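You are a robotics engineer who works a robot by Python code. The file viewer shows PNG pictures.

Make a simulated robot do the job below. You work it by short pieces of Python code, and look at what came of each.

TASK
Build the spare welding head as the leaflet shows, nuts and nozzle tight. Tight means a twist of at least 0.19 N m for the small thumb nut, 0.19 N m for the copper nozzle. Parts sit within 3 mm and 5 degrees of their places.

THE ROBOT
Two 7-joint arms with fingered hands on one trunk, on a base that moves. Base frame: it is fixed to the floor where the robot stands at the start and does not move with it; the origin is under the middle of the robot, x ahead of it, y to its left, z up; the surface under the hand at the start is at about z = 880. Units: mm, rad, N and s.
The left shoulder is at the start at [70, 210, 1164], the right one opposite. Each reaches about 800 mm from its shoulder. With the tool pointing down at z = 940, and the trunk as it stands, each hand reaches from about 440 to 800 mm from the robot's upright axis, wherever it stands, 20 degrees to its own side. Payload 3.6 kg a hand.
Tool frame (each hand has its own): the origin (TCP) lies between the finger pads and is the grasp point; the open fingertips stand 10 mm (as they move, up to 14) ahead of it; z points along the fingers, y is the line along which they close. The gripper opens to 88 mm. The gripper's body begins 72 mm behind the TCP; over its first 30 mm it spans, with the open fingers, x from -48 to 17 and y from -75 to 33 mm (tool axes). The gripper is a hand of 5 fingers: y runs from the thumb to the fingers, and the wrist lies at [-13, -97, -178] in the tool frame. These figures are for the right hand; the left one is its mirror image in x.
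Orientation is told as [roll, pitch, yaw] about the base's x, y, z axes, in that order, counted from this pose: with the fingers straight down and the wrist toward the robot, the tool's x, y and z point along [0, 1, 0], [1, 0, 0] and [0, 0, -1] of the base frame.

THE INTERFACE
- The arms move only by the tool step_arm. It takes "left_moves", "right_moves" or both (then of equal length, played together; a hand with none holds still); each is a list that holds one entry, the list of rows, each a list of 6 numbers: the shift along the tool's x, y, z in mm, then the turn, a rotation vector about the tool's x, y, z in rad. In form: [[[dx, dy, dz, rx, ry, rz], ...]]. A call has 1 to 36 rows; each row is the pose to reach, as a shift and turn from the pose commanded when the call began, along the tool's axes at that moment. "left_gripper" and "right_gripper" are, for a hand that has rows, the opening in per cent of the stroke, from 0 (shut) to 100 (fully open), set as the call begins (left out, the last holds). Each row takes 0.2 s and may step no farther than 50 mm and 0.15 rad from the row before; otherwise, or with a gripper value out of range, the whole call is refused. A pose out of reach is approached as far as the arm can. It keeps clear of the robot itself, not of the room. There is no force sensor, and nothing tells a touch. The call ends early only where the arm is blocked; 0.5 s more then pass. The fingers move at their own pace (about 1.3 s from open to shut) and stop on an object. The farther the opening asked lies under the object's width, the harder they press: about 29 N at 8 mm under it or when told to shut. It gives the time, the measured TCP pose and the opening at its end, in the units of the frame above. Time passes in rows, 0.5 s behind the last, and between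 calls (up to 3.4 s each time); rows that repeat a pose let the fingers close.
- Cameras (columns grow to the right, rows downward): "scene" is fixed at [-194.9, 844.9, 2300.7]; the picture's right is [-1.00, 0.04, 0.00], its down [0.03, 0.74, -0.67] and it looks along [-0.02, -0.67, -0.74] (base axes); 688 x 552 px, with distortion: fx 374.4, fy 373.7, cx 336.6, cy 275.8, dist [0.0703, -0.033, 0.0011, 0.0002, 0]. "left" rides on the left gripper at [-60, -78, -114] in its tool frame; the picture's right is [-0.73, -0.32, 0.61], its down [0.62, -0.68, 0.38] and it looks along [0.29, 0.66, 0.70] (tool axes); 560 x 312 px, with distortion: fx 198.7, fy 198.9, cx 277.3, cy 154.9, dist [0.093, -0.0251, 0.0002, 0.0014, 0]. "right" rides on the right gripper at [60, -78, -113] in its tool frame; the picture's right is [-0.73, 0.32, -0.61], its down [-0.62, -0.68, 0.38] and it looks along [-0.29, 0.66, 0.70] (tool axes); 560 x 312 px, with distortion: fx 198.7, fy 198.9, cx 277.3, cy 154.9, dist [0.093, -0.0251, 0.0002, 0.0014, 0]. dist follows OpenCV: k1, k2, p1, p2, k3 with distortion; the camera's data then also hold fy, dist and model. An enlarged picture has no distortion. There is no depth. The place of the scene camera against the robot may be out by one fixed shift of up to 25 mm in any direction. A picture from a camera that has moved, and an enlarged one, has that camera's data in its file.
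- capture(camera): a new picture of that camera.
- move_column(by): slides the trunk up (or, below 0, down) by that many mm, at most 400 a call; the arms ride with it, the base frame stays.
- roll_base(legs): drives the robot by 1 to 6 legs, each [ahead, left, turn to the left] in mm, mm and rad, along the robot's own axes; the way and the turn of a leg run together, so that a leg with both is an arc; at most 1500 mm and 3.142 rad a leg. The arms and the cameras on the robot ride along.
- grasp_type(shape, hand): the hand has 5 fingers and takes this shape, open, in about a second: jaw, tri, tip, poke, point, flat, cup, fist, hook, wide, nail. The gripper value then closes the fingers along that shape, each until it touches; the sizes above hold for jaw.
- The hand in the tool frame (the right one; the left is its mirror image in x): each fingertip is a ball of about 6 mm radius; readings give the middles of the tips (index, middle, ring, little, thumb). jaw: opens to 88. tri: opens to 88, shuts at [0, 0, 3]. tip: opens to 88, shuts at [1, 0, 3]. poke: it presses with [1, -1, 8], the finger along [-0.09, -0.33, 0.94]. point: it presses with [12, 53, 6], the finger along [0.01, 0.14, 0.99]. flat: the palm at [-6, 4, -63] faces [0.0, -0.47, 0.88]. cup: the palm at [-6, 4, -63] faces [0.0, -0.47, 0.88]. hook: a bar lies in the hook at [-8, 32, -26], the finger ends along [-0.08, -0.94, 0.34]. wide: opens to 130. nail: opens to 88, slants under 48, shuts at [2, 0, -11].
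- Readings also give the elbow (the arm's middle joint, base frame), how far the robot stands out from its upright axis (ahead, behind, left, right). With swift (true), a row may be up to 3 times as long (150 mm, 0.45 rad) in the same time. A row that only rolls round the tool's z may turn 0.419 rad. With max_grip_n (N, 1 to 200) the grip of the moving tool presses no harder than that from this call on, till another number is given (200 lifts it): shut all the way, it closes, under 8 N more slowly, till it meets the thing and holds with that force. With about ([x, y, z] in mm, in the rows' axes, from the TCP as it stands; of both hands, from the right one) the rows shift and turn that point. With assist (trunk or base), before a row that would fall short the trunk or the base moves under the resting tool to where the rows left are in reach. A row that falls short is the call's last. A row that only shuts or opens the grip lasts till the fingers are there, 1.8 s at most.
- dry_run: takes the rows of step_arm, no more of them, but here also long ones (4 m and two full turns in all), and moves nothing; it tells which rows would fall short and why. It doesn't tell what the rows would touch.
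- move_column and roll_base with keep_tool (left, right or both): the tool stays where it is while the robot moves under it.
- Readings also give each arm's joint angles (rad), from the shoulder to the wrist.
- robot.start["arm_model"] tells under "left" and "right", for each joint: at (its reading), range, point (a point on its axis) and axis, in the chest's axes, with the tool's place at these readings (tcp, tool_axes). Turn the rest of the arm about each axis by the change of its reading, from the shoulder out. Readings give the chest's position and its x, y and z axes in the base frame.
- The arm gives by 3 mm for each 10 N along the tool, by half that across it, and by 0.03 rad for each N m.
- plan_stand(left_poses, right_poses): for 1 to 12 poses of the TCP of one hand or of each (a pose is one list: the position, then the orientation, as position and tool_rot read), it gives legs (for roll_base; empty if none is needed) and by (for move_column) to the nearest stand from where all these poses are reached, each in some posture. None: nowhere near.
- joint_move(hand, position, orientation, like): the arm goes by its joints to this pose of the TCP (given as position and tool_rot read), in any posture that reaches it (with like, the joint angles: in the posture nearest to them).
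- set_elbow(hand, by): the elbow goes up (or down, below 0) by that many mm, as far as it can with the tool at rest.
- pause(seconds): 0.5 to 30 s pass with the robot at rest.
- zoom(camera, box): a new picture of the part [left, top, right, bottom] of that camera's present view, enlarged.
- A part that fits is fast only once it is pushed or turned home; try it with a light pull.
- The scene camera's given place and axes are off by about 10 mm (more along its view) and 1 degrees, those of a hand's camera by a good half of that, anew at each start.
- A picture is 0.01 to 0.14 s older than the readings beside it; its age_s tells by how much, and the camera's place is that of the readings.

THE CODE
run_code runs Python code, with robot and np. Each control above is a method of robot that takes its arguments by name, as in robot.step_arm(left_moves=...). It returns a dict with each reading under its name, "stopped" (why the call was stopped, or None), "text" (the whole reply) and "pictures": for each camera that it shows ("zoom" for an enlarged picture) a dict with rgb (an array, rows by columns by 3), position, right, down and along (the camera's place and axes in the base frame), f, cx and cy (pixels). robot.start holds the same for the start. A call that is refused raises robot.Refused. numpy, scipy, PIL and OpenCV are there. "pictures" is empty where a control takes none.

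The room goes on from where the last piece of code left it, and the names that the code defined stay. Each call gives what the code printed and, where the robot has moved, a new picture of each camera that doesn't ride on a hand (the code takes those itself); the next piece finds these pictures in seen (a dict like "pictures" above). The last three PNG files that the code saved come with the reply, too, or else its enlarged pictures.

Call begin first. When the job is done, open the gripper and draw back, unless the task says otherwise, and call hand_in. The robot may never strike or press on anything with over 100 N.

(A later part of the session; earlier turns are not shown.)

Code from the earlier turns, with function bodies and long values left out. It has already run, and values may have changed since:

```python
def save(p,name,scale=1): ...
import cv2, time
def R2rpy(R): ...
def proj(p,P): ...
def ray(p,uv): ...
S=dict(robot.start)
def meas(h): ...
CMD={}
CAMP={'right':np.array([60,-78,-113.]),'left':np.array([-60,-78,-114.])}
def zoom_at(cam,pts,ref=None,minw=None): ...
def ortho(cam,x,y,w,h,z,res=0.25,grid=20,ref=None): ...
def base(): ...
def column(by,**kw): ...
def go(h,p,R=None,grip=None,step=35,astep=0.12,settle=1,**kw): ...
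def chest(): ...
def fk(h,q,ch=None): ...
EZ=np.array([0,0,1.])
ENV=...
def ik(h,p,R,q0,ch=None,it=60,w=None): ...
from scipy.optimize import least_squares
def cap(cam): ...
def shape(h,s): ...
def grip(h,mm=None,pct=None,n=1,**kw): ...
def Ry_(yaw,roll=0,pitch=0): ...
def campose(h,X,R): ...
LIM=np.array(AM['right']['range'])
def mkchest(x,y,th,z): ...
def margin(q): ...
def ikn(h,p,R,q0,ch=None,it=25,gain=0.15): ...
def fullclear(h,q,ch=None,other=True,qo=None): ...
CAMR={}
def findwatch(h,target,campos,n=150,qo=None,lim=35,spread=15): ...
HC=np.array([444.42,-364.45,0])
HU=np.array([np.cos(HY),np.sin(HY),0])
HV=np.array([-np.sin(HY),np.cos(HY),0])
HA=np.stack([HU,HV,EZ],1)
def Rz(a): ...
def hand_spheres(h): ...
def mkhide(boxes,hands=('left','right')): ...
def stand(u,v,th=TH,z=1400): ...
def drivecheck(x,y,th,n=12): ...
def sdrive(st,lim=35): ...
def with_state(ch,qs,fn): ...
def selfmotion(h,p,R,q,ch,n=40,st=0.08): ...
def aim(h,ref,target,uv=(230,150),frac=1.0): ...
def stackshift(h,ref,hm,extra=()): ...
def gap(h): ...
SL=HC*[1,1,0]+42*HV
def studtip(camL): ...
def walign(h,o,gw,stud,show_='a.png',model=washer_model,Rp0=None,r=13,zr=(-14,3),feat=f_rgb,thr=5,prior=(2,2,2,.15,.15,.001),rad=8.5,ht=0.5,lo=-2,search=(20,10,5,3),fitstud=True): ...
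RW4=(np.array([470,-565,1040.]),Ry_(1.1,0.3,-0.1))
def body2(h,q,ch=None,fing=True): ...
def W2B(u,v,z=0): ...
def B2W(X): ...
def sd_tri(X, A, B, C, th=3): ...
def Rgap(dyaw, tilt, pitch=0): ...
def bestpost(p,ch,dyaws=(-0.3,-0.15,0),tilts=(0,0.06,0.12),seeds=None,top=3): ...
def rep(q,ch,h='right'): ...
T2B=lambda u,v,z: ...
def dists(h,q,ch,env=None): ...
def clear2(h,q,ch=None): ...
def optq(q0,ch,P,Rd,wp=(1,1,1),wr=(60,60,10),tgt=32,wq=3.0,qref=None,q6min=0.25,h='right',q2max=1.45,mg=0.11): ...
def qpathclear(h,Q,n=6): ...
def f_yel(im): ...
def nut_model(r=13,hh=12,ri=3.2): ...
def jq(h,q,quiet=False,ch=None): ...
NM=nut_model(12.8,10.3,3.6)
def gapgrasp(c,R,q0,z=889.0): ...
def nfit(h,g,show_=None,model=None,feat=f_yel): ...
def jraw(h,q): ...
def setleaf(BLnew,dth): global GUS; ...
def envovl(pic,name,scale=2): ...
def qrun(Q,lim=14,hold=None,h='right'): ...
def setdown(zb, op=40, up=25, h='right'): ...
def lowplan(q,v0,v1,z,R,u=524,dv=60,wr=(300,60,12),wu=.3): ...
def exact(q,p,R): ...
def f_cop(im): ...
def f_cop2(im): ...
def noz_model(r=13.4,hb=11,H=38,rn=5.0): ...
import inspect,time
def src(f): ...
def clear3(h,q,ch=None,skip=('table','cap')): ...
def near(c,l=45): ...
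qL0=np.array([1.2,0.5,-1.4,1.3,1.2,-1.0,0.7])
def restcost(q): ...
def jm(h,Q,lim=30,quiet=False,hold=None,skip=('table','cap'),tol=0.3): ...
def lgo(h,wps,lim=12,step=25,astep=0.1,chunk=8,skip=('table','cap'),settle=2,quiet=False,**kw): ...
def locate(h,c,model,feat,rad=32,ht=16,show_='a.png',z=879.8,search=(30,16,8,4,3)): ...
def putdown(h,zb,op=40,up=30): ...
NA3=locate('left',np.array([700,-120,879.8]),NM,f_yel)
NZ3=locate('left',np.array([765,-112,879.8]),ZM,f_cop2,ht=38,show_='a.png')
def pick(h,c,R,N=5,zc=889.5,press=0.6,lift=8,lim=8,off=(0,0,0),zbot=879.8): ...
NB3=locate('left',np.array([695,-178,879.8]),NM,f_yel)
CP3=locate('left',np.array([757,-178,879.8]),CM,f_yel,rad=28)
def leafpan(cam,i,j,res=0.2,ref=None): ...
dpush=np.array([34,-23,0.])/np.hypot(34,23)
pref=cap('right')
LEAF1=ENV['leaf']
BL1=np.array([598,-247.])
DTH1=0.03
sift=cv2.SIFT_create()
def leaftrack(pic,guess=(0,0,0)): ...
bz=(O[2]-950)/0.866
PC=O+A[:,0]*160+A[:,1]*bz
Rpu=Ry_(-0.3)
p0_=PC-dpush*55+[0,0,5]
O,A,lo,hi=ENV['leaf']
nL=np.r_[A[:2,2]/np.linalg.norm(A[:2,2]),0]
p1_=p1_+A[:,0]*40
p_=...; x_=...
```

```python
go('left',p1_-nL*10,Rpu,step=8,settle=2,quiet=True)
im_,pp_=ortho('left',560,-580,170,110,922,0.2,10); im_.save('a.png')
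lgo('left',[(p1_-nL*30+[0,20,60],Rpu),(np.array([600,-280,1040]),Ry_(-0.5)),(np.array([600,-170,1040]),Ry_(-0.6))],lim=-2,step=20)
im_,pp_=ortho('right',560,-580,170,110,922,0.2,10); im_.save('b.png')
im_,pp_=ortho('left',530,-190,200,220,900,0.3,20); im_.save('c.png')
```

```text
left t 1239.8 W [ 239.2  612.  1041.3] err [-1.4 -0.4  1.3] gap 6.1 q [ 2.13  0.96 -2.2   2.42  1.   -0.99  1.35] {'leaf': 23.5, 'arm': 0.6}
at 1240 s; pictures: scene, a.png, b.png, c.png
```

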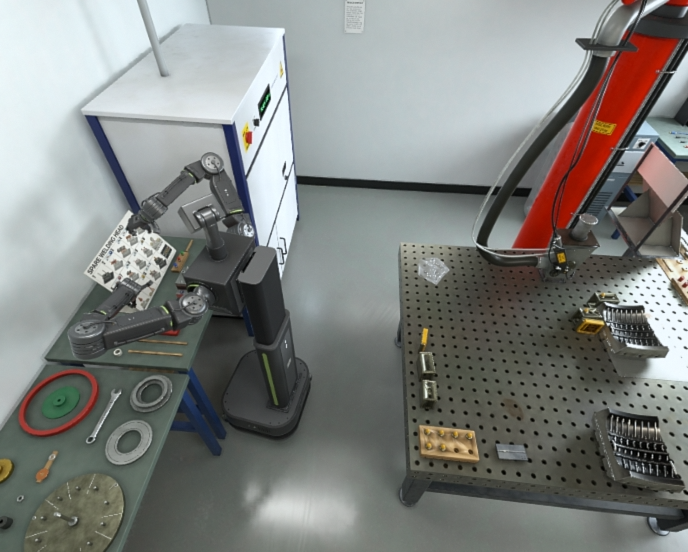

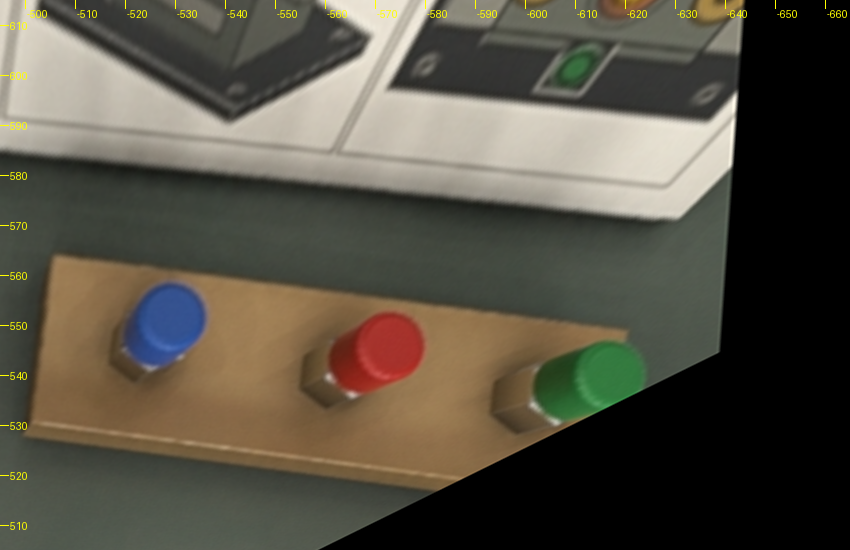

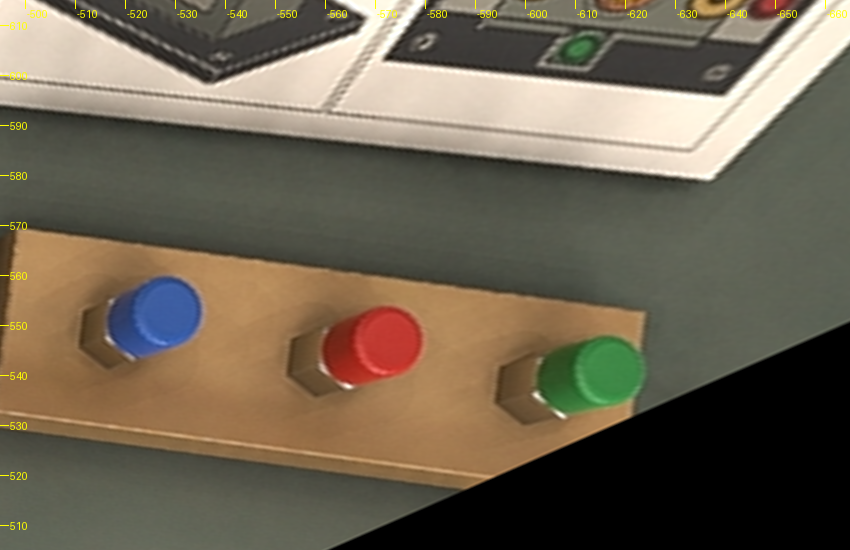

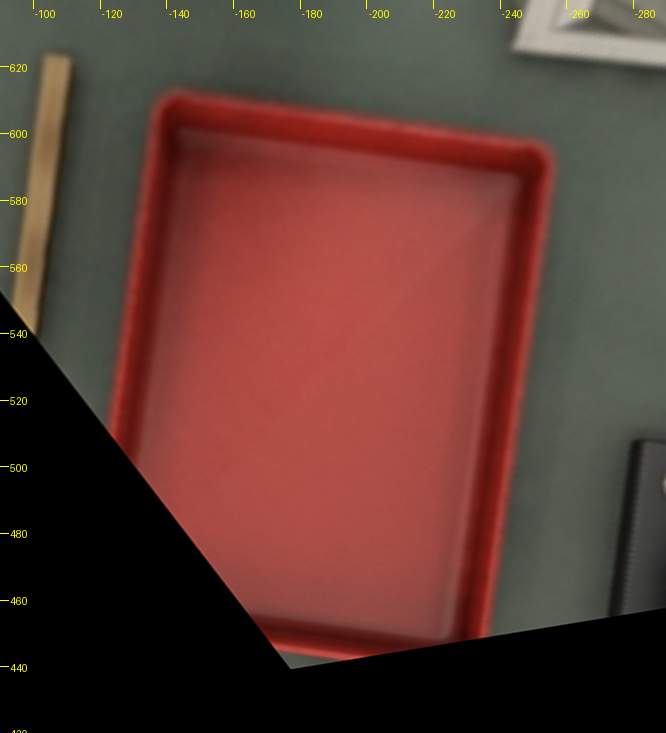

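```python
print('right drift',(meas('right')[0]-CMD['right'][0]).round(1))
PLG={'blue':np.array([552.3,-528.3,922]),'red':np.array([546.3,-572.6,922]),'green':np.array([540.4,-616.4,922])}
def yr(h,p,q0,yaw0,ch,mg=0.08):
    q0,ep,er=ikn(h,np.array(p,float),Ry_(yaw0),q0,ch)
    if ep>1 or er>0.01: return None
    res=[]
    for sg in(-1,1):
        q=q0.copy(); y=yaw0
        while abs(y-yaw0)<4:
            q2,ep,er=ikn(h,np.array(p,float),Ry_(y+sg*0.15),q,ch,it=5)
            if ep>1 or er>0.01 or margin(q2)<mg: break
            y+=sg*0.15; q=q2
        res.append(round(y,2))
    return res
for (u0,v0,th_,zc_) in [(-300,480,-0.6,1300),(-300,480,-0.6,1380),(-330,450,-0.5,1300),(-330,400,-0.4,1300),(-280,520,-0.75,1300),(-360,420,-0.5,1300),(-260,400,-0.5,1330)]:
    ch_=mkchest(*stand(u0,v0,th_,zc_)); out=[]
    for c_ in (SL,HC,2*HC-SL): out.append(yr('left',[c_[0],c_[1],1025],qL0,-0.8,ch_))
    pk=[]
    for c_ in (NA3,NB3,NZ3,CP3,[677,-42]):
        q_,ep,er=ikn('left',np.r_[c_[0],c_[1],890],Ry_(-0.4),qL0,ch_); pk.append(round(margin(q_),2) if ep<1 else None)
    print(u0,v0,th_,zc_,out,pk)
```

```text
right drift [ 0.6 -1.3 -0.5]
-300 480 -0.6 1300 [[-0.8, -0.8], [-3.35, -0.8], [-3.2, -0.8]] [0.93, 0.8, 0.99, 0.88, 0.9]
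-300 480 -0.6 1380 [[-4.1, -0.65], [-3.65, -0.8], [-3.5, -0.8]] [1.07, 0.95, 0.88, 0.89, 1.12]
-330 450 -0.5 1300 [[-2.9, -0.65], [-2.9, -0.65], [-3.05, -0.65]] [0.95, 0.85, 0.84, 0.87, 1.04]
-330 400 -0.4 1300 [[-2.75, -0.5], [-2.9, -0.65], [-2.9, -0.65]] [0.96, 0.88, 0.55, 0.65, 1.04]
-280 520 -0.75 1300 [None, [-0.8, -0.8], [-3.5, -0.65]] [0.76, 0.76, 1.01, 0.86, 0.72]
-360 420 -0.5 1300 [[-2.6, -0.5], [-2.75, -0.65], [-2.75, -0.65]] [0.98, 0.91, 0.32, 0.48, 1.07]
-260 400 -0.5 1330 [None, None, [-0.8, -0.8]] [1.0, 0.95, 1.02, 1.01, 0.96]
at 1240 s; pictures: none, as the robot has not moved
```

```python
SRs=2*HC-SL
res_=[]
for th_ in (-0.25,-0.45):
  for u0 in (-320,-360,-400):
    for v0 in (330,400,470):
      for zc_ in (1300,1400):
        ch_=mkchest(*stand(u0,v0,th_,zc_)); out=[yr('left',[c_[0],c_[1],1025],qL0,-1.0,ch_) for c_ in (SL,SRs)]
        if None in out: continue
        pk=[]
        for c_ in (NB3,NZ3):
            q_,ep,er=ikn('left',np.r_[c_[0],c_[1],890],Ry_(-0.3),qL0,ch_); pk.append(round(margin(q_),2) if ep<1 else None)
        res_.append((round(min(o[1]-o[0] for o in out),2),u0,v0,th_,zc_,out,pk))
res_.sort(key=lambda x:-x[0]); print(*res_[:20],sep='\n')
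```

```text
(2.85, -320, 330, -0.45, 1400, [[-3.1, -0.25], [-3.55, -0.4]], [0.8, None])
(2.7, -320, 330, -0.25, 1400, [[-2.95, -0.25], [-3.1, -0.4]], [0.42, None])
(2.7, -320, 400, -0.45, 1400, [[-3.55, -0.4], [-3.25, -0.55]], [0.92, None])
(2.55, -360, 330, -0.45, 1400, [[-2.8, -0.1], [-2.95, -0.4]], [None, None])
(2.4, -320, 400, -0.25, 1400, [[-3.1, -0.4], [-2.95, -0.55]], [0.59, None])
(2.4, -320, 470, -0.45, 1400, [[-3.25, -0.55], [-3.1, -0.7]], [0.94, None])
(2.4, -360, 400, -0.45, 1400, [[-2.95, -0.4], [-2.95, -0.55]], [0.53, None])
(2.4, -400, 330, -0.45, 1400, [[-2.5, -0.1], [-2.65, -0.25]], [None, None])
(2.25, -320, 470, -0.25, 1400, [[-2.95, -0.55], [-2.8, -0.55]], [0.59, None])
(2.25, -360, 330, -0.25, 1400, [[-2.65, -0.1], [-2.65, -0.4]], [None, None])
(2.25, -360, 400, -0.25, 1400, [[-2.65, -0.25], [-2.65, -0.4]], [None, None])
(2.25, -360, 470, -0.25, 1400, [[-2.65, -0.4], [-2.65, -0.4]], [None, None])
(2.25, -400, 330, -0.25, 1400, [[-2.35, -0.1], [-2.5, -0.25]], [None, None])
(2.25, -400, 400, -0.25, 1400, [[-2.5, -0.25], [-2.5, -0.25]], [None, None])
(2.25, -320, 470, -0.45, 1300, [[-2.95, -0.7], [-2.95, -0.7]], [0.73, 0.88])
(2.25, -360, 470, -0.45, 1400, [[-2.95, -0.4], [-2.8, -0.55]], [0.58, None])
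(2.25, -400, 400, -0.45, 1400, [[-2.65, -0.25], [-2.65, -0.4]], [None, None])
(2.25, -400, 470, -0.45, 1400, [[-2.65, -0.4], [-2.65, -0.4]], [None, None])
(2.1, -320, 330, -0.25, 1300, [[-2.5, -0.4], [-2.8, -0.55]], [0.87, None])
(2.1, -320, 400, -0.25, 1300, [[-2.65, -0.55], [-2.8, -0.55]], [0.8, 0.36])
at 1240 s; pictures: none, as the robot has not moved
```

```python
def yawtab(h,p,q0,yaw0,ch,lo=-3.2,hi=1.8,pr=True):
    q0,ep,er=ikn(h,np.array(p,float),Ry_(yaw0),q0,ch); T={round(yaw0,2):q0}
    for sg in(-1,1):
        q=q0.copy(); y=yaw0
        while lo<y+sg*0.2<hi:
            q2,ep,er=ikn(h,np.array(p,float),Ry_(y+sg*0.2),q,ch,it=6)
            if ep>1 or er>0.01: break
            y+=sg*0.2; q=q2; T[round(y,2)]=q
    if pr:
        for y in sorted(T)[::2]:
            f=fullclear(h,T[y],ch,other=False); print(y,T[y].round(2),'m %.2f'%margin(T[y]),near(clear3(h,T[y],ch,('table','cap','studL','studR','blk2','stub')),40),round(f['torso']),round(f['headcam']))
    return T
ch_=mkchest(*stand(-330,450,-0.45,1300)); T_=yawtab('left',[SL[0],SL[1],1025],qL0,-1.0,ch_)
print(); ch_=mkchest(50,-170,-0.115,1330); T_=yawtab('right',[SL[0],SL[1],1025],qL0,1.0,ch_,-1.8,3.2)
```

```text
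-3.0 [ 1.59  0.68 -1.9   1.6   2.24 -1.35 -1.82] m 0.06 {'lug': (28.5, 'fing')} 225 219
-2.6 [ 1.41  0.83 -1.65  1.72  2.08 -1.23 -1.42] m 0.19 {'lug': (26.9, 'fing')} 237 219
-2.2 [ 1.34  0.95 -1.59  1.87  1.92 -1.01 -1.01] m 0.40 {'lug': (27.1, 'fing')} 214 219
-1.8 [ 1.35  1.04 -1.63  2.03  1.64 -0.8  -0.47] m 0.48 {'lug': (27.7, 'fing')} 175 219
-1.4 [ 1.3   1.08 -1.61  2.18  1.17 -0.79  0.23] m 0.34 {'lug': (32.4, 'fing')} 147 219
-1.0 [ 1.2   1.05 -1.53  2.29  0.78 -1.01  0.85] m 0.22 {'lug': (39.4, 'fing')} 141 219
-0.6 [ 1.23  0.96 -1.59  2.34  0.6  -1.32  1.35] m 0.09 {} 127 219
-0.2 [ 1.84  0.64 -2.25  2.32  0.75 -1.34  2.14] m 0.07 {'lug': (37.7, 'thumb')} 122 219
0.2 [ 2.01  0.35 -2.4   2.23  1.08 -1.32  2.59] m 0.09 {'lug': (31.3, 'thumb')} 134 207
0.6 [ 2.06  0.19 -2.44  2.09  1.42 -1.3   2.83] m 0.11 {'lug': (27.7, 'thumb')} 147 190
1.0 [ 2.07  0.09 -2.49  1.93  1.76 -1.28  2.97] m 0.03 {'lug': (28.0, 'thumb')} 150 178

-1.4 [ 2.   -0.   -2.48  1.95  1.64 -1.25  3.  ] m 0.00 {'lug': (33.1, 'fing')} 147 176
-1.0 [ 1.95  0.13 -2.42  2.1   1.28 -1.31  2.85] m 0.10 {} 136 193
-0.6 [ 1.9   0.29 -2.39  2.23  0.93 -1.33  2.59] m 0.08 {} 115 208
-0.2 [ 1.64  0.64 -2.15  2.3   0.59 -1.36  2.02] m 0.05 {'lug': (37.6, 'thumb')} 109 217
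0.2 [ 1.    0.9  -1.45  2.31  0.5  -1.28  1.17] m 0.14 {'lug': (31.3, 'thumb')} 114 217
0.6 [ 1.04  0.98 -1.46  2.25  0.75 -0.97  0.69] m 0.26 {'lug': (27.7, 'thumb')} 128 217
1.0 [ 1.13  0.99 -1.51  2.13  1.17 -0.79  0.05] m 0.38 {'lug': (28.0, 'thumb')} 139 217
1.4 [ 1.2   0.94 -1.54  1.98  1.62 -0.85 -0.61] m 0.53 {'lug': (32.3, 'thumb')} 169 217
1.8 [ 1.23  0.84 -1.54  1.83  1.87 -1.06 -1.11] m 0.35 {'lug': (38.9, 'thumb')} 209 217
2.2 [ 1.34  0.72 -1.65  1.68  2.03 -1.25 -1.51] m 0.16 {} 222 217
2.6 [ 1.54  0.56 -1.93  1.57  2.2  -1.34 -1.9 ] m 0.07 {'lug': (38.0, 'fing')} 218 217
3.0 [ 1.73  0.35 -2.24  1.51  2.37 -1.36 -2.31] m 0.05 {'lug': (31.4, 'fing')} 199 217
at 1240 s; pictures: none, as the robot has not moved
```

```python
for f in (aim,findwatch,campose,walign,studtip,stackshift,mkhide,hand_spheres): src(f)
print(RW4, campose('right',*RW4) if False else '')
```

```text
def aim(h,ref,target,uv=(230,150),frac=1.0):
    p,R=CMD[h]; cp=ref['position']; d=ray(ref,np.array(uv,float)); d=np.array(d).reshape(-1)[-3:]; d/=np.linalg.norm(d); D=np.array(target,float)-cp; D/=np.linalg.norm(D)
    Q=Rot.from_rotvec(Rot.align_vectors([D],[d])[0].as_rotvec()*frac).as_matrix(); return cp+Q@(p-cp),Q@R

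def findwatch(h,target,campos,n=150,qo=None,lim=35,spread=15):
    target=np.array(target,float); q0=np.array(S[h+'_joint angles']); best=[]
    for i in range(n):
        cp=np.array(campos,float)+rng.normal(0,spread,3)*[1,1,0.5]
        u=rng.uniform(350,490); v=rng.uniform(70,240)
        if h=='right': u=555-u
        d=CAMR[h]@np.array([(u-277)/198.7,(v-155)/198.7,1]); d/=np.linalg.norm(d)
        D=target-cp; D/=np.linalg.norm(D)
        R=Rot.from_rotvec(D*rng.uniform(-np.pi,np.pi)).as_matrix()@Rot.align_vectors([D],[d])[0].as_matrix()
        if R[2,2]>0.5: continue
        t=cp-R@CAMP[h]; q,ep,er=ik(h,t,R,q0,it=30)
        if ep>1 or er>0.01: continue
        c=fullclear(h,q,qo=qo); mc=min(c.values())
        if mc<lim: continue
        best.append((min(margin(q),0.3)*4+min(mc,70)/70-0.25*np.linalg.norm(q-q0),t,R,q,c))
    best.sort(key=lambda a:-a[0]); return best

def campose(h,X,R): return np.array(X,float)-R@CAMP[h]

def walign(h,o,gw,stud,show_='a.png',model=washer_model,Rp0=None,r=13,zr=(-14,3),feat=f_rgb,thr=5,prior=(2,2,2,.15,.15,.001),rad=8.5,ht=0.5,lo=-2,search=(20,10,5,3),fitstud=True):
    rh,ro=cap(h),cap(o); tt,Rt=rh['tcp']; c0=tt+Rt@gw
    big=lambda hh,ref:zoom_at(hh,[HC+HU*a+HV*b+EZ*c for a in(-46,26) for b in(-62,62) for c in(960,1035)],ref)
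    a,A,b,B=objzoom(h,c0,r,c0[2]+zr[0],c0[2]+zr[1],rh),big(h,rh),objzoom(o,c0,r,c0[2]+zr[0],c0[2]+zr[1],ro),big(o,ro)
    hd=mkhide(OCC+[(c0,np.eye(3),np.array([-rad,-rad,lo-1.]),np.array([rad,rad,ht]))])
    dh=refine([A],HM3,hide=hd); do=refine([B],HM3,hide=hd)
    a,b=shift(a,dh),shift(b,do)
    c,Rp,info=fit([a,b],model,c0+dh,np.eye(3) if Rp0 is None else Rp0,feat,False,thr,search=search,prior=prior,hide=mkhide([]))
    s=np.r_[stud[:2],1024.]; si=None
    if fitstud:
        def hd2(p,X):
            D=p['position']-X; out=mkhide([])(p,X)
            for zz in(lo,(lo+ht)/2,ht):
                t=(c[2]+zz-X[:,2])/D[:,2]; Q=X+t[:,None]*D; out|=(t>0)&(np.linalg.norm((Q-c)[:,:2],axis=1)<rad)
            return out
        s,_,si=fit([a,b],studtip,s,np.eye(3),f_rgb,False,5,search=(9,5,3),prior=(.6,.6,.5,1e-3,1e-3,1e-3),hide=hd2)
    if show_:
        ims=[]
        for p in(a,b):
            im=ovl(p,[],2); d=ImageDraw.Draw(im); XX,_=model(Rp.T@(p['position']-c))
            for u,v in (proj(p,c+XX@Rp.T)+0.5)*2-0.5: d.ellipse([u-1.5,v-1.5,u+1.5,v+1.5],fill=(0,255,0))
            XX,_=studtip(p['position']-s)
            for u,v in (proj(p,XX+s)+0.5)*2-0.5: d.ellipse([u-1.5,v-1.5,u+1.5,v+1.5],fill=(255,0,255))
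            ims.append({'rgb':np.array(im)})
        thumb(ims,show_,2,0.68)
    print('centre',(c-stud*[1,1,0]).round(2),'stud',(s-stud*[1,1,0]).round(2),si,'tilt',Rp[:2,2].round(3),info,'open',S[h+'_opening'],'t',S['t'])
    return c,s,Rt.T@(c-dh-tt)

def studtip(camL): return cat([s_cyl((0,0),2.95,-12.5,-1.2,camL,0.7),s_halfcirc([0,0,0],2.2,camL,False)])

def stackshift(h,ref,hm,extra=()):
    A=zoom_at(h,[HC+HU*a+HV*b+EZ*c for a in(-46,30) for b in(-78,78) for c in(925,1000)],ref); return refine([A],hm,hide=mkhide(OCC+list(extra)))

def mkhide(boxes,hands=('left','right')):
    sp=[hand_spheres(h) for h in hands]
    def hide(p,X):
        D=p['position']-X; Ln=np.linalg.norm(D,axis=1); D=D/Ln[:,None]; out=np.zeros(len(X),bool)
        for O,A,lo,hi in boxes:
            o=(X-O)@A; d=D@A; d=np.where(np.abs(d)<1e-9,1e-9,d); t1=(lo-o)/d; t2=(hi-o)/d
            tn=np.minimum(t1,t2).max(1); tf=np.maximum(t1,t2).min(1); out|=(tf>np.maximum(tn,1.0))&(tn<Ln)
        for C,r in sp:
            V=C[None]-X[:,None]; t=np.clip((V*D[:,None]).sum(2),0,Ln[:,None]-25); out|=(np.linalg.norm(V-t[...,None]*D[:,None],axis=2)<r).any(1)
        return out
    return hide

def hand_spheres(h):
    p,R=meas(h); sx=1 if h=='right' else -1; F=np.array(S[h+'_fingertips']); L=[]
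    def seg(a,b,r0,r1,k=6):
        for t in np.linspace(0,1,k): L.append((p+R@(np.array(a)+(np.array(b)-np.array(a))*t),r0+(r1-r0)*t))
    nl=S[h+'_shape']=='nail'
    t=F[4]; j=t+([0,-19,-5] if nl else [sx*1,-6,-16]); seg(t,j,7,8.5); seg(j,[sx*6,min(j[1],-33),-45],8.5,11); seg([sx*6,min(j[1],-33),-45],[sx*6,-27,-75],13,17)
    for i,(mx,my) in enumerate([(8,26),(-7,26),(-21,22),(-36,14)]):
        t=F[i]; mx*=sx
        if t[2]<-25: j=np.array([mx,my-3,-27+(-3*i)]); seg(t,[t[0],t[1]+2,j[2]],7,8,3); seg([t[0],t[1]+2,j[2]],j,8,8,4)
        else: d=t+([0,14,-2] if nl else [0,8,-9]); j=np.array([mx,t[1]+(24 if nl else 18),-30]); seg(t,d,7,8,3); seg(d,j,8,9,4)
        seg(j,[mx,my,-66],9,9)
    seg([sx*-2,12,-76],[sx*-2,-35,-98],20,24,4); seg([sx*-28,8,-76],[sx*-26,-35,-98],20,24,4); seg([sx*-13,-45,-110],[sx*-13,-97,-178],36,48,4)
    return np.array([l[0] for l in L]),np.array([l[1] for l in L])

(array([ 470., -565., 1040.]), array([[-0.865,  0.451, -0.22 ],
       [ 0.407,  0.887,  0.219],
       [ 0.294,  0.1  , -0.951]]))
at 1240 s; pictures: none, as the robot has not moved
```

```python
ENV['parts']=(np.array([546.3,-572.6,880.]),HA,np.array([-22,-72,0.]),np.array([22,72,44.])); print(HA.round(2))
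STT=stand(-330,450,-0.45,1300); ch_=mkchest(*STT)
TLq=yawtab('left',[SRs[0],SRs[1],1025],qL0,-1.0,ch_,pr=False); QLy=[TLq[y] for y in (-0.6,-1.4,-2.0,-2.6)]
print('RW4 cam',RW4[0]+RW4[1]@CAMP['right'])
def wsearch(target,campos,n=200,qs=QLy,lim=35,q0=None):
    def fn():
        best=findwatch('right',target,campos,n=n,qo=qs[0],lim=lim); out=[]
        for sc,t,R,q,c in best[:30]:
            a=min(fullclear('right',q,qo=qq)['arm'] for qq in qs)
            if a>lim: out.append((sc,t,R,q,min(c,key=c.get),min(c.values()),a))
        return out
    return with_state(ch_,{'right':np.array([1.2,0.9,-1.5,2.0,1.0,-0.8,0.2]) if q0 is None else q0,'left':qs[0]},fn)
for cp_ in ([440,-560,1050],[400,-560,1060],[480,-560,1060]):
    o_=wsearch([HC[0],HC[1],1020],cp_); print(cp_,len(o_))
    for sc,t,R,q,k,v,a in o_[:3]: print('  %.2f'%sc,t.round(),R2rpy(R).round(2) if hasattr(R2rpy(R),'round') else R2rpy(R),q.round(2),k,round(v),round(a),'cam',(t+R@CAMP['right']).round())
```

```text
[[ 0.99  0.13  0.  ]
 [-0.13  0.99  0.  ]
 [ 0.    0.    1.  ]]
RW4 cam [ 409.132 -632.643 1153.573]
[440, -560, 1050] 4
  1.13 [ 549. -464. 1012.] [ 0.3  -0.75  0.88] [ 0.98  0.18 -1.03  0.71  2.39 -1.11 -1.49] parts 43 48 cam [ 442. -555. 1050.]
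  0.95 [ 554. -500. 1023.] [ 0.31 -0.9   0.77] [ 0.93  0.19 -0.89  0.64  2.47 -1.16 -1.62] parts 47 71 cam [ 436. -584. 1038.]
  0.43 [ 537. -459. 1016.] [ 0.64 -0.81  0.66] [ 0.97  0.11 -0.98  0.53  2.5  -1.27 -1.45] arm 41 40 cam [ 436. -560. 1045.]
[400, -560, 1060] 7
  1.48 [ 512. -510. 1027.] [ 0.44 -0.85  0.38] [ 0.62  0.48 -0.8   1.36  2.29 -0.62 -1.27] arm 60 49 cam [ 376. -557. 1052.]
  1.41 [ 485. -518. 1018.] [ 1.09 -0.58 -0.06] [ 0.58  0.52 -0.83  1.31  2.52 -0.68 -0.95] cab 54 40 cam [ 362. -581. 1063.]
  1.39 [ 528. -495. 1018.] [ 0.31 -0.66  0.52] [ 0.85  0.5  -1.08  1.33  2.17 -0.55 -1.06] cab 48 47 cam [ 399. -542. 1067.]
[480, -560, 1060] 1
  1.16 [ 535. -488.  972.] [ 0.63 -0.28  0.54] [ 1.05  0.21 -1.22  0.7   2.24 -1.04 -0.9 ] parts 36 64 cam [ 452. -558. 1069.]
at 1240 s; pictures: none, as the robot has not moved
```

```python
def yrm(h,p,q0,yaw0,ch,mg=0.14):
    q0,ep,er=ikn(h,np.array(p,float),Ry_(yaw0),q0,ch)
    if ep>1 or er>0.01 or margin(q0)<mg: return None
    res=[]
    for sg in(-1,1):
        q=q0.copy(); y=yaw0
        while abs(y-yaw0)<3:
            q2,ep,er=ikn(h,np.array(p,float),Ry_(y+sg*0.15),q,ch,it=5)
            if ep>1 or er>0.01 or margin(q2)<mg: break
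            y+=sg*0.15; q=q2
        res.append(round(y,2))
    return res
res_=[]; t0_=time.time()
for th_ in (-0.115,-0.4):
  for u0 in (-350,-410,-470):
    for v0 in (220,300,400):
      for zc_ in (1330,1400,1470):
        ch_=mkchest(*stand(u0,v0,th_,zc_)); out=[yrm('left',[c_[0],c_[1],1022],qL0,-0.7,ch_) for c_ in (SL,SRs)]
        if None in out: continue
        res_.append((min(o[1] for o in out),max(o[0] for o in out),u0,v0,th_,zc_))
res_.sort(key=lambda x:-(x[0]-x[1])); print(*res_[:25],sep='\n'); print(time.time()-t0_)
```

```text
(0.05, -2.35, -350, 220, -0.115, 1470)
(-0.1, -2.5, -350, 300, -0.115, 1470)
(-0.1, -2.5, -410, 300, -0.4, 1470)
(-0.25, -2.5, -350, 400, -0.115, 1470)
(-0.1, -2.35, -350, 220, -0.4, 1400)
(-0.4, -2.65, -350, 300, -0.4, 1400)
(-0.55, -2.8, -350, 400, -0.4, 1400)
(0.05, -2.2, -410, 220, -0.4, 1470)
(-0.25, -2.5, -410, 400, -0.4, 1470)
(-0.4, -2.5, -350, 400, -0.115, 1400)
(-0.1, -2.2, -410, 220, -0.4, 1400)
(-0.25, -2.35, -410, 300, -0.4, 1400)
(-0.4, -2.5, -410, 400, -0.4, 1400)
(0.2, -1.9, -470, 220, -0.4, 1470)
(0.05, -2.05, -410, 300, -0.115, 1470)
(0.05, -2.05, -470, 300, -0.4, 1470)
(0.05, -2.05, -470, 400, -0.4, 1470)
(-0.25, -2.2, -350, 220, -0.115, 1400)
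(-0.4, -2.35, -350, 300, -0.115, 1400)
(-0.25, -2.2, -410, 400, -0.115, 1400)
(0.35, -1.6, -470, 220, -0.115, 1470)
(-0.25, -2.2, -350, 220, -0.4, 1330)
(-0.4, -2.35, -410, 400, -0.4, 1330)
(-0.25, -2.2, -470, 400, -0.4, 1400)
(0.05, -1.9, -410, 220, -0.115, 1470)
3.3323147296905518
at 1240 s; pictures: none, as the robot has not moved
```

```python
STT=stand(-365,300,-0.2,1450); ch_=mkchest(*STT)
print([yrm('left',[c_[0],c_[1],z_],qL0,-0.7,ch_) for c_ in (SL,SRs) for z_ in (1020,1035)])
for zc_ in (1250,1200):
    c2_=mkchest(*STT[:3],zc_); print(zc_,[[ (lambda q,ep,er: round(margin(q),2) if ep<1 else None)(*ikn('left',np.r_[c_[0],c_[1],890],Ry_(ya_),qL0,c2_)) for ya_ in (0.1,-0.3)] for c_ in (NA3,NB3,NZ3,CP3,[677,-42])])
TLq=yawtab('left',[SRs[0],SRs[1],1025],qL0,-1.0,ch_,pr=False); QLy=[TLq[y] for y in (-0.2,-1.0,-1.6,-2.2)]
for cp_ in ([330,-560,1070],[400,-580,1070],[340,-600,1110],[450,-590,1090]):
    o_=wsearch([HC[0],HC[1],1020],cp_,n=300,qs=QLy); print(cp_,len(o_))
    for sc,t,R,q,k,v,a in o_[:3]: print('  %.2f'%sc,t.round(),np.round(R2rpy(R),2),q.round(2),k,round(v),round(a),'cam',(t+R@CAMP['right']).round())
```

```text
[[-2.5, -0.1], [-2.5, -0.1], [-2.5, -0.25], [-2.5, -0.25]]
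1250 [[0.71, 0.47], [0.67, 0.64], [None, None], [None, None], [0.74, 0.42]]
1200 [[0.61, 0.65], [0.55, 0.65], [None, None], [None, None], [0.67, 0.63]]
[330, -560, 1070] 14
  1.36 [ 305. -424.  993.] [1.85 0.95 0.18] [ 0.24  0.51 -1.12  1.45  2.13 -0.41  0.68] table 42 67 cam [ 305. -547. 1070.]
  1.34 [ 420. -525.  970.] [ 1.19  0.06 -0.56] [ 0.04  0.29 -0.63  1.36  0.31  0.01  1.35] table 50 56 cam [ 318. -555. 1069.]
  1.32 [ 427. -524.  981.] [ 1.21 -0.02 -0.58] [ 0.02  0.25 -0.58  1.36  0.26  0.05  1.3 ] blk1 50 48 cam [ 317. -550. 1073.]
[400, -580, 1070] 5
  1.19 [ 518. -516. 1035.] [ 1.12 -0.61 -0.01] [ 0.57  0.06 -0.46  0.51  2.42 -0.96 -1.46] cab 52 40 cam [ 397. -587. 1074.]
  1.12 [ 522. -494.  995.] [ 0.6  -0.51  0.42] [ 0.66  0.1  -0.77  0.57  2.23 -0.74 -1.41] cab 42 50 cam [ 412. -558. 1066.]
  1.02 [ 534. -494. 1075.] [ 0.09 -0.96  1.01] [ 0.74  0.07 -0.64  0.49  2.35 -1.12 -2.01] cab 45 56 cam [ 420. -585. 1079.]
[340, -600, 1110] 2
  1.32 [ 375. -502. 1007.] [ 1.58  0.95 -0.46] [ 0.12  0.54 -0.87  1.63  0.82 -0.25  2.01] cab 49 46 cam [ 328. -602. 1102.]
  0.72 [ 334. -453. 1011.] [-0.01  1.35 -2.07] [ 0.31  0.57 -1.07  1.83  0.77 -0.8   2.79] cab 42 43 cam [ 342. -561. 1109.]
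[450, -590, 1090] 5
  1.19 [ 524. -514.  990.] [ 0.53 -0.26  0.54] [ 0.85  0.1  -1.08  0.43  2.2  -0.79 -1.15] cab 44 67 cam [ 436. -573. 1090.]
  1.04 [ 540. -485. 1062.] [-0.26 -0.67  1.45] [ 0.9   0.06 -0.95  0.42  2.31 -1.08 -2.11] arm 46 43 cam [ 443. -590. 1086.]
  0.84 [ 520. -489. 1064.] [-0.04 -0.85  1.25] [ 0.8   0.1  -0.84  0.49  2.38 -1.14 -2.03] cab 39 38 cam [ 419. -592. 1078.]
at 1240 s; pictures: none, as the robot has not moved
```

```python
STT=stand(-355,430,-0.38,1340); ch_=mkchest(*STT)
print([yrm('left',[c_[0],c_[1],z_],qL0,-0.9,ch_,0.11) for c_ in (SL,SRs) for z_ in (1020,1035)])
for zc_ in (1340,1280):
    c2_=mkchest(*STT[:3],zc_); print(zc_,[[ (lambda q,ep,er: round(margin(q),2) if ep<1 else None)(*ikn('left',np.r_[c_[0],c_[1],890],Ry_(ya_),qL0,c2_)) for ya_ in (0.0,-0.4)] for c_ in (NA3,NB3,NZ3,CP3,[677,-42])])
TLq=yawtab('left',[SRs[0],SRs[1],1025],qL0,-1.0,ch_,pr=False); QLy=[TLq[y] for y in (-0.6,-1.2,-1.8,-2.4)]
WOPT=[]
for cp_ in ([320,-550,1070],[350,-580,1080],[400,-580,1070],[340,-590,1110]):
    o_=wsearch([HC[0],HC[1],1020],cp_,n=400,qs=QLy,lim=40); print(cp_,len(o_))
    for sc,t,R,q,k,v,a in o_[:3]: print(len(WOPT),'  %.2f'%sc,t.round(),np.round(R2rpy(R),2),q.round(2),k,round(v),round(a),'cam',(t+R@CAMP['right']).round()); WOPT.append((t,R,q))
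```

```text
[[-2.7, -0.6], [-2.7, -0.6], [-2.7, -0.6], [-2.7, -0.6]]
1340 [[0.81, 0.84], [0.73, 0.84], [None, None], [None, None], [0.9, 0.92]]
1280 [[0.67, 0.86], [0.59, 0.81], [0.57, 0.16], [0.54, 0.33], [0.77, 0.94]]
[320, -550, 1070] 20
0   1.75 [ 454. -533. 1074.] [-0.13 -0.87  0.5 ] [ 0.45  0.76 -0.87  1.86  0.17 -0.05  0.58] cab 66 55 cam [ 309. -531. 1080.]
1   1.66 [ 414. -523.  978.] [ 0.99 -0.08 -0.36] [ 0.51  0.81 -1.1   1.72  0.91 -0.15  1.06] cab 56 57 cam [ 314. -550. 1080.]
2   1.64 [ 408. -521.  988.] [ 0.95 -0.28 -0.27] [ 0.57  0.85 -1.21  1.72  1.06  0.04  0.77] cab 53 52 cam [ 293. -547. 1073.]
[350, -580, 1080] 18
3   1.55 [ 312. -457. 1021.] [2.39 1.35 0.46] [ 0.66  0.99 -1.34  1.94  2.05 -0.48  1.63] arm 58 58 cam [ 314. -587. 1086.]
4   1.54 [ 422. -533.  983.] [ 1.07  0.01 -0.41] [ 0.55  0.82 -1.12  1.69  1.06 -0.14  1.07] cab 48 57 cam [ 326. -565. 1088.]
5   1.51 [ 486. -519. 1012.] [ 1.03 -0.46 -0.13] [ 0.51  0.5  -0.78  1.31  2.33 -0.51 -0.81] cab 59 40 cam [ 363. -567. 1074.]
[400, -580, 1070] 22
6   1.44 [ 511. -509. 1023.] [ 0.72 -0.72  0.24] [ 0.66  0.4  -0.81  1.07  2.41 -0.76 -1.25] arm 60 46 cam [ 385. -569. 1063.]
7   1.43 [ 516. -498. 1004.] [ 0.72 -0.48  0.29] [ 0.81  0.4  -1.03  1.01  2.31 -0.74 -0.95] blk1 54 45 cam [ 406. -560. 1076.]
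8   1.41 [ 515. -511. 1037.] [ 0.58 -0.84  0.43] [ 0.72  0.37 -0.81  0.98  2.46 -0.9  -1.42] arm 60 52 cam [ 390. -580. 1063.]
[340, -590, 1110] 18
9   1.62 [ 311. -473. 1011.] [ 1.17  1.27 -0.75] [ 0.68  1.03 -1.3   2.07  1.36 -0.57  2.19] cab 66 68 cam [ 309. -577. 1112.]
10   1.49 [ 349. -520.  993.] [ 1.16  0.75 -0.61] [ 0.63  1.01 -1.24  1.95  1.12 -0.44  1.85] table 52 78 cam [ 313. -589. 1116.]
11   1.46 [ 348. -504.  998.] [ 1.19  0.91 -0.69] [ 0.6   0.99 -1.21  2.    1.05 -0.5   2.1 ] table 54 63 cam [ 318. -583. 1116.]
at 1240 s; pictures: none, as the robot has not moved
```

```python
column(1340-S['chest position'][2])
r=sdrive(stand(-355,430,base()[2])); assert not r['stopped']
r=sdrive(STT); assert not r['stopped']
qa=np.array(S['right_joint angles']); qw,ep,er=ik('right',WOPT[0][0],WOPT[0][1],WOPT[0][2]); print(qw.round(2),ep)
for t in np.linspace(0,1,9):
    q=qa+(qw-qa)*t; f=fullclear('right',q); print(round(t,2),B2W(fk('right',q)[0]).round(),{k:round(v) for k,v in f.items() if v<100})
```

```text
chest [151.9, -183.3, 1339.6] None
drive clearance {'r:cab': 60}
base [ -20.6   -285.1     -0.299] None
u,v [-352.  423.    0.] [ -20.6   -285.1     -0.299]
drive clearance {'r:cab': 59}
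base [ -22.    -275.5     -0.383] None
u,v [-355.  432.    0.] [ -22.    -275.5     -0.383]
[ 0.45  0.77 -0.87  1.87  0.17 -0.05  0.58] 0.015111903469442097
0.0 [  69.  213. 1346.] {'cab': 85}
0.12 [ 103.  258. 1315.] {'cab': 38}
0.25 [ 127.  295. 1290.] {'cab': 8}
0.38 [ 147.  319. 1268.] {'cab': -9}
0.5 [ 162.  326. 1246.] {'cab': -9}
0.62 [ 174.  318. 1218.] {'cab': 5}
0.75 [ 177.  297. 1180.] {'cab': 27}
0.88 [ 168.  267. 1131.] {'cab': 47}
1.0 [ 144.  233. 1074.] {'cab': 66}
at 1248 s; pictures: scene
```

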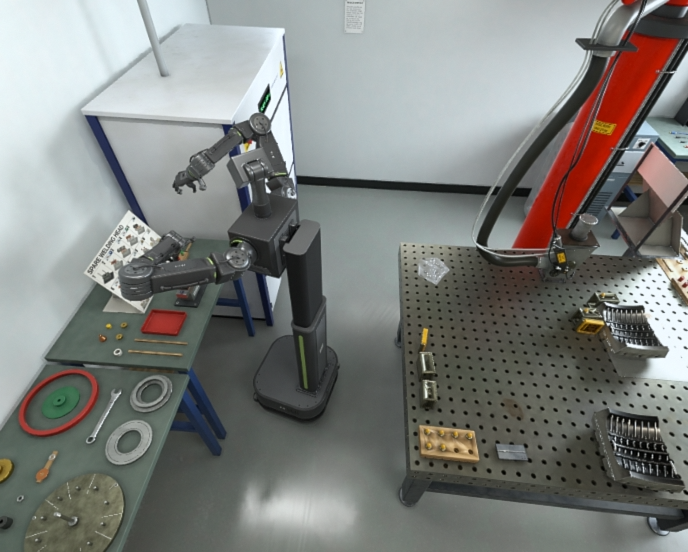

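```python
r=sdrive(stand(-490,440,base()[2])); assert not r['stopped']
qa=np.array(S['right_joint angles']); Qw=[qa+(qw-qa)*t for t in (0.25,0.5,0.75,1)]
jm('right',Qw,lim=45,tol=0.45)
print(np.round(S['right_joint angles'],2)); print(drivecheck(*STT[:3]))
```

```text
drive clearance {'r:cab': 88}
base [-158.5   -250.1     -0.386] None
u,v [-493.  442.    0.] [-158.5   -250.1     -0.386]
path {}
t 1253.0 W [ -12.  301. 1291.] err [0.8 1.1 0.7] dq 0.01 gap 53.8
t 1254.5 W [  23.  332. 1247.] err [-0.   1.1 -0.2] dq 0.02 gap 53.8
t 1256.0 W [  37.  301. 1179.] err [-0.  -0.3 -1.6] dq 0.02 gap 53.8
t 1257.5 W [   4.  237. 1074.] err [-0.7 -0.5  0.1] dq 0.01 gap 53.8
[ 0.45  0.77 -0.88  1.88  0.17 -0.06  0.58]
{'r:cab': 66}
at 1258 s; pictures: scene
```

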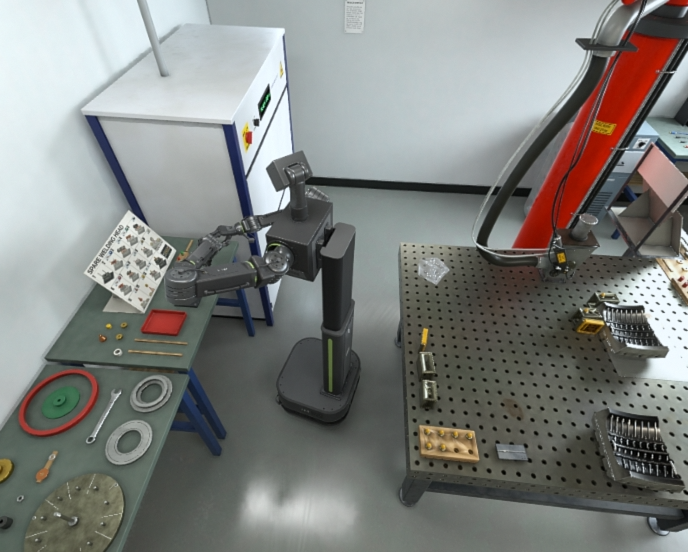

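```python
shape('right','fist'); grip('right',pct=0,n=1,max_grip_n=5)
r=sdrive(STT); assert not r['stopped']
print(np.round(S['left_joint angles'],2),meas('left')[0],{k:round(v) for k,v in fullclear('right',S['right_joint angles']).items() if v<100})
p_=cap('right'); save(p_,'a.png')
z_=zoom_at('right',[HC+HU*a+HV*b+EZ*c for a in(-26,26) for b in(-62,62) for c in(985,1045)],p_); save(z_,'b.png',2)
```

```text
right fist None 0.0 [[5.4, -5.5, -43.9], [-7.7, -6.8, -43.8], [-20.2, -9.1, -48.5], [-30.9, -9.2, -51.7], [18.4, 17.6, -16.0]]
right opening 0.0 [[4.6, -5.5, -47.9], [-7.6, -6.1, -47.8], [15.9, 15.2, -16.3]]
drive clearance {'r:cab': 66}
base [ -24.1   -280.7     -0.378] None
u,v [-356.  427.    0.] [ -24.1   -280.7     -0.378]
[ 2.13  0.96 -2.19  2.42  1.   -1.    1.35] [ 422.3 -302.  1159.7] {'cab': 66}
at 1263 s; pictures: scene, a.png, b.png
```

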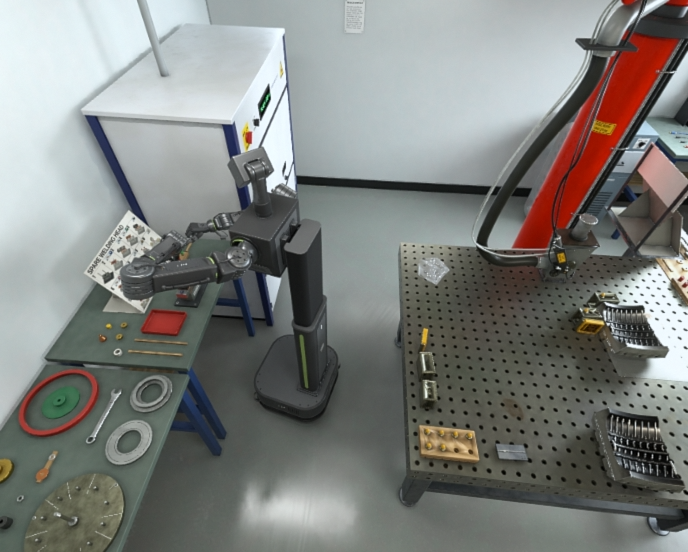

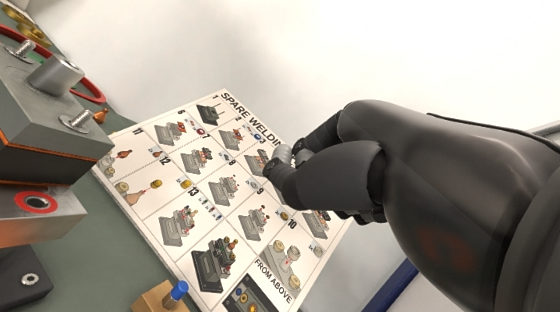

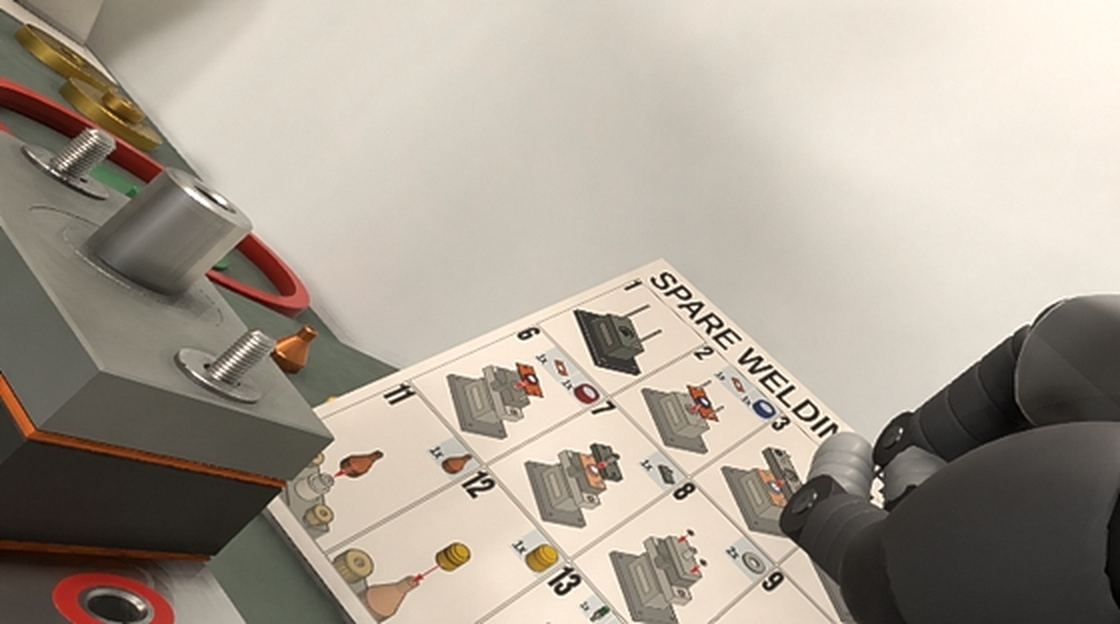

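```python
pa_,Ra_=aim('right',p_,[HC[0],HC[1],1015],uv=(135,125))
q_,ep,er=ik('right',pa_,Ra_,np.array(S['right_joint angles'])); print(pa_.round(),q_.round(2),ep,{k:round(v) for k,v in fullclear('right',q_).items() if v<100})
ch_=chest(); TLq=yawtab('left',[SRs[0],SRs[1],1020],qL0,-1.0,ch_,pr=False)
print({y:round(fullclear('right',q_,qo=TLq[y])['arm']) for y in sorted(TLq) if -2.7<y<-0.3})
```

```text
[ 449. -501. 1064.] [ 0.81  0.83 -1.31  1.77  0.3   0.13  0.68] 0.010621180812582579 {'cab': 32, 'studR': 89, 'blk1': 86, 'blk2': 89}
{-2.6: 21, -2.4: 23, -2.2: 22, -2.0: 21, -1.8: 21, -1.6: 21, -1.4: 21, -1.2: 23, -1.0: 26, -0.8: 30, -0.6: 35, -0.4: 40}
at 1263 s; pictures: none, as the robot has not moved
```

```python
def bestq(h,p,R,q0,qos=(),wq=25,cl=70):
    q,ep,er=ik(h,p,R,q0); assert ep<1
    best=None
    for qq in selfmotion(h,p,R,q,chest(),n=25,st=0.08):
        f=fullclear(h,qq,other=False); a=min([fullclear(h,qq,qo=o)['arm'] for o in qos] or [999]); sc=min(min(f.values()),cl)+min(a,40)+min(margin(qq),0.25)*200-wq*np.abs(qq-q0).max()
        if best is None or sc>best[0]: best=(sc,qq,min(f,key=f.get),round(min(f.values())),round(a))
    print(best[1].round(2),best[2:]); return best[1]
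pa2=pa_+[-10,-18,0]
qw=bestq('right',pa2,Ra_,np.array(S['right_joint angles']),[TLq[y] for y in (-0.6,-1.4,-2.2)])
jm('right',qw,lim=40,tol=0.45); print(np.round(S['right_joint angles'],2),{k:round(v) for k,v in fullclear('right',S['right_joint angles']).items() if v<100})
RW5=(CMD['right'][0].copy(),CMD['right'][1].copy(),qw.copy())
p_=cap('right'); save(p_,'a.png')
```

```text
[ 0.75  0.87 -1.23  1.78  0.01  0.17  0.95] ('cab', 29, 35)
path {'cab': 28.0}
Traceback (most recent call last):
  File "code288", line 10, in <module>
    jm('right',qw,lim=40,tol=0.45); print(np.round(S['right_joint angles'],2),{k:round(v) for k,v in fullclear('right',S['right_joint angles']).items() if v<100})
    ~~^^^^^^^^^^^^^^^^^^^^^^^^^^^^
  File "code252", line 13, in jm
    assert min(w.values())>=lim,('too tight',{k:v for k,v in w.items() if v<lim})
           ^^^^^^^^^^^^^^^^^^^^
AssertionError: ('too tight', {'cab': 28.0})
at 1263 s; pictures: none, as the robot has not moved
```

```python
def optwatch(h,target,campos,q0,qos,uv=(140,140),cl=65,arm=40,wc=(0.25,0.25,0.6),ch=None,wuv=0.5):
    target=np.array(target,float); ch=ch or chest()
    def info(q):
        p,R,_,_=fk(h,q,ch); cp=p+R@CAMP[h]; d=(R@CAMR[h]).T@(target-cp); return cp,np.array([277+198.7*d[0]/d[2],155+198.7*d[1]/d[2]])
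    def res(q):
        cp,u=info(q); f=fullclear(h,q,ch,other=False); a=np.array([fullclear(h,q,ch,qo=o)['arm'] for o in qos]); m=np.minimum(q-LIM[:,0],LIM[:,1]-q)
        return np.r_[(cp-campos)*np.array(wc),(u-uv)*wuv,np.maximum(0,cl-np.array(list(f.values()))),np.maximum(0,arm-a),np.maximum(0,0.2-m)*200,(q-q0)*6]
    q=least_squares(res,q0,bounds=(LIM[:,0],LIM[:,1]),x_scale=0.1,max_nfev=30).x; cp,u=info(q)
    print(q.round(2),'cam',cp.round(),'uv',u.round(),{k:round(v) for k,v in fullclear(h,q,ch,other=False).items() if v<80},[round(fullclear(h,q,ch,qo=o)['arm']) for o in qos]); return q
qos_=[TLq[y] for y in (-0.6,-1.4,-2.2)]
qw=optwatch('right',[HC[0],HC[1],1015],np.array([310,-545,1075.]),np.array(S['right_joint angles']),qos_)
jm('right',qw,lim=40,tol=0.45); print(np.round(S['right_joint angles'],2),{k:round(v) for k,v in fullclear('right',S['right_joint angles']).items() if v<100})
RW5=(CMD['right'][0].copy(),CMD['right'][1].copy(),qw.copy())
p_=cap('right'); save(p_,'a.png')
```

```text
[ 0.42  0.84 -0.95  1.86  0.35  0.09  0.69] cam [ 274. -533. 1074.] uv [132. 140.] {'cab': 63} [62, 39, 38]
path {'cab': 65.6}
t 1263.8 W [ 106.  241. 1050.] err [ 0.6 -0.5  0.6] dq 0.03 gap -21.0
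[ 0.41  0.84 -0.93  1.87  0.32  0.07  0.71] {'cab': 64, 'blk1': 88}
at 1264 s; pictures: scene, a.png
```

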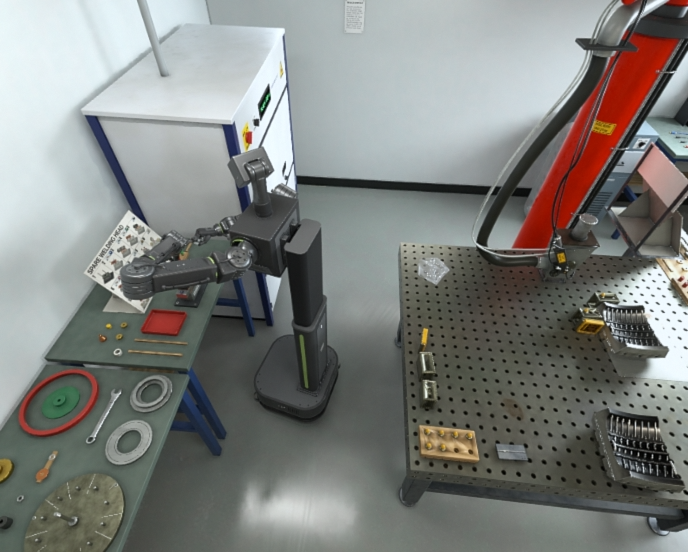

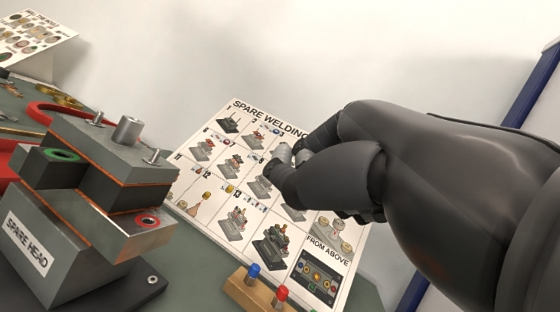

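```python
grip('left',38,n=1,max_grip_n=200)
qa=np.array(S['left_joint angles']); q1,ep,er=ikn('left',np.array([640,-130,1040.]),Ry_(-0.4),qL0); print(q1.round(2),ep)
jm('left',[qa+(q1-qa)*0.5,q1],lim=40)
lgo('left',[(np.r_[NA3[:2],925],Ry_(-0.3))])
cA=locate('left',NA3,NM,f_yel)
```

```text
left opening 35.6 [[-7.6, 25.1, 4.5], [6.7, 26.2, 3.9], [0.0, -24.7, 2.5]]
[ 1.15  1.21 -1.41  1.62  1.06 -0.77  0.58] 0.0009348291899629756
path {}
t 1266.8 W [ 195.  494. 1124.] err [-1.1 -0.4  0.9] dq 0.05 gap 50.3
t 1268.3 W [ 274.  658. 1040.] err [-0.4  0.7  0.4] dq 0.04 gap 50.3
left t 1270.5 W [331.4 676.4 925.6] err [-0.8  1.3  0.6] gap 50.3 q [ 0.99  0.92 -1.38  1.08  1.12 -0.55  0.43] {}
found [ 698.  -120.8  879.8] [331.2 674.3 879.8] moved [-1.3 -0.8 -0. ] [(72, 50)]
at 1271 s; pictures: scene, a.png
```

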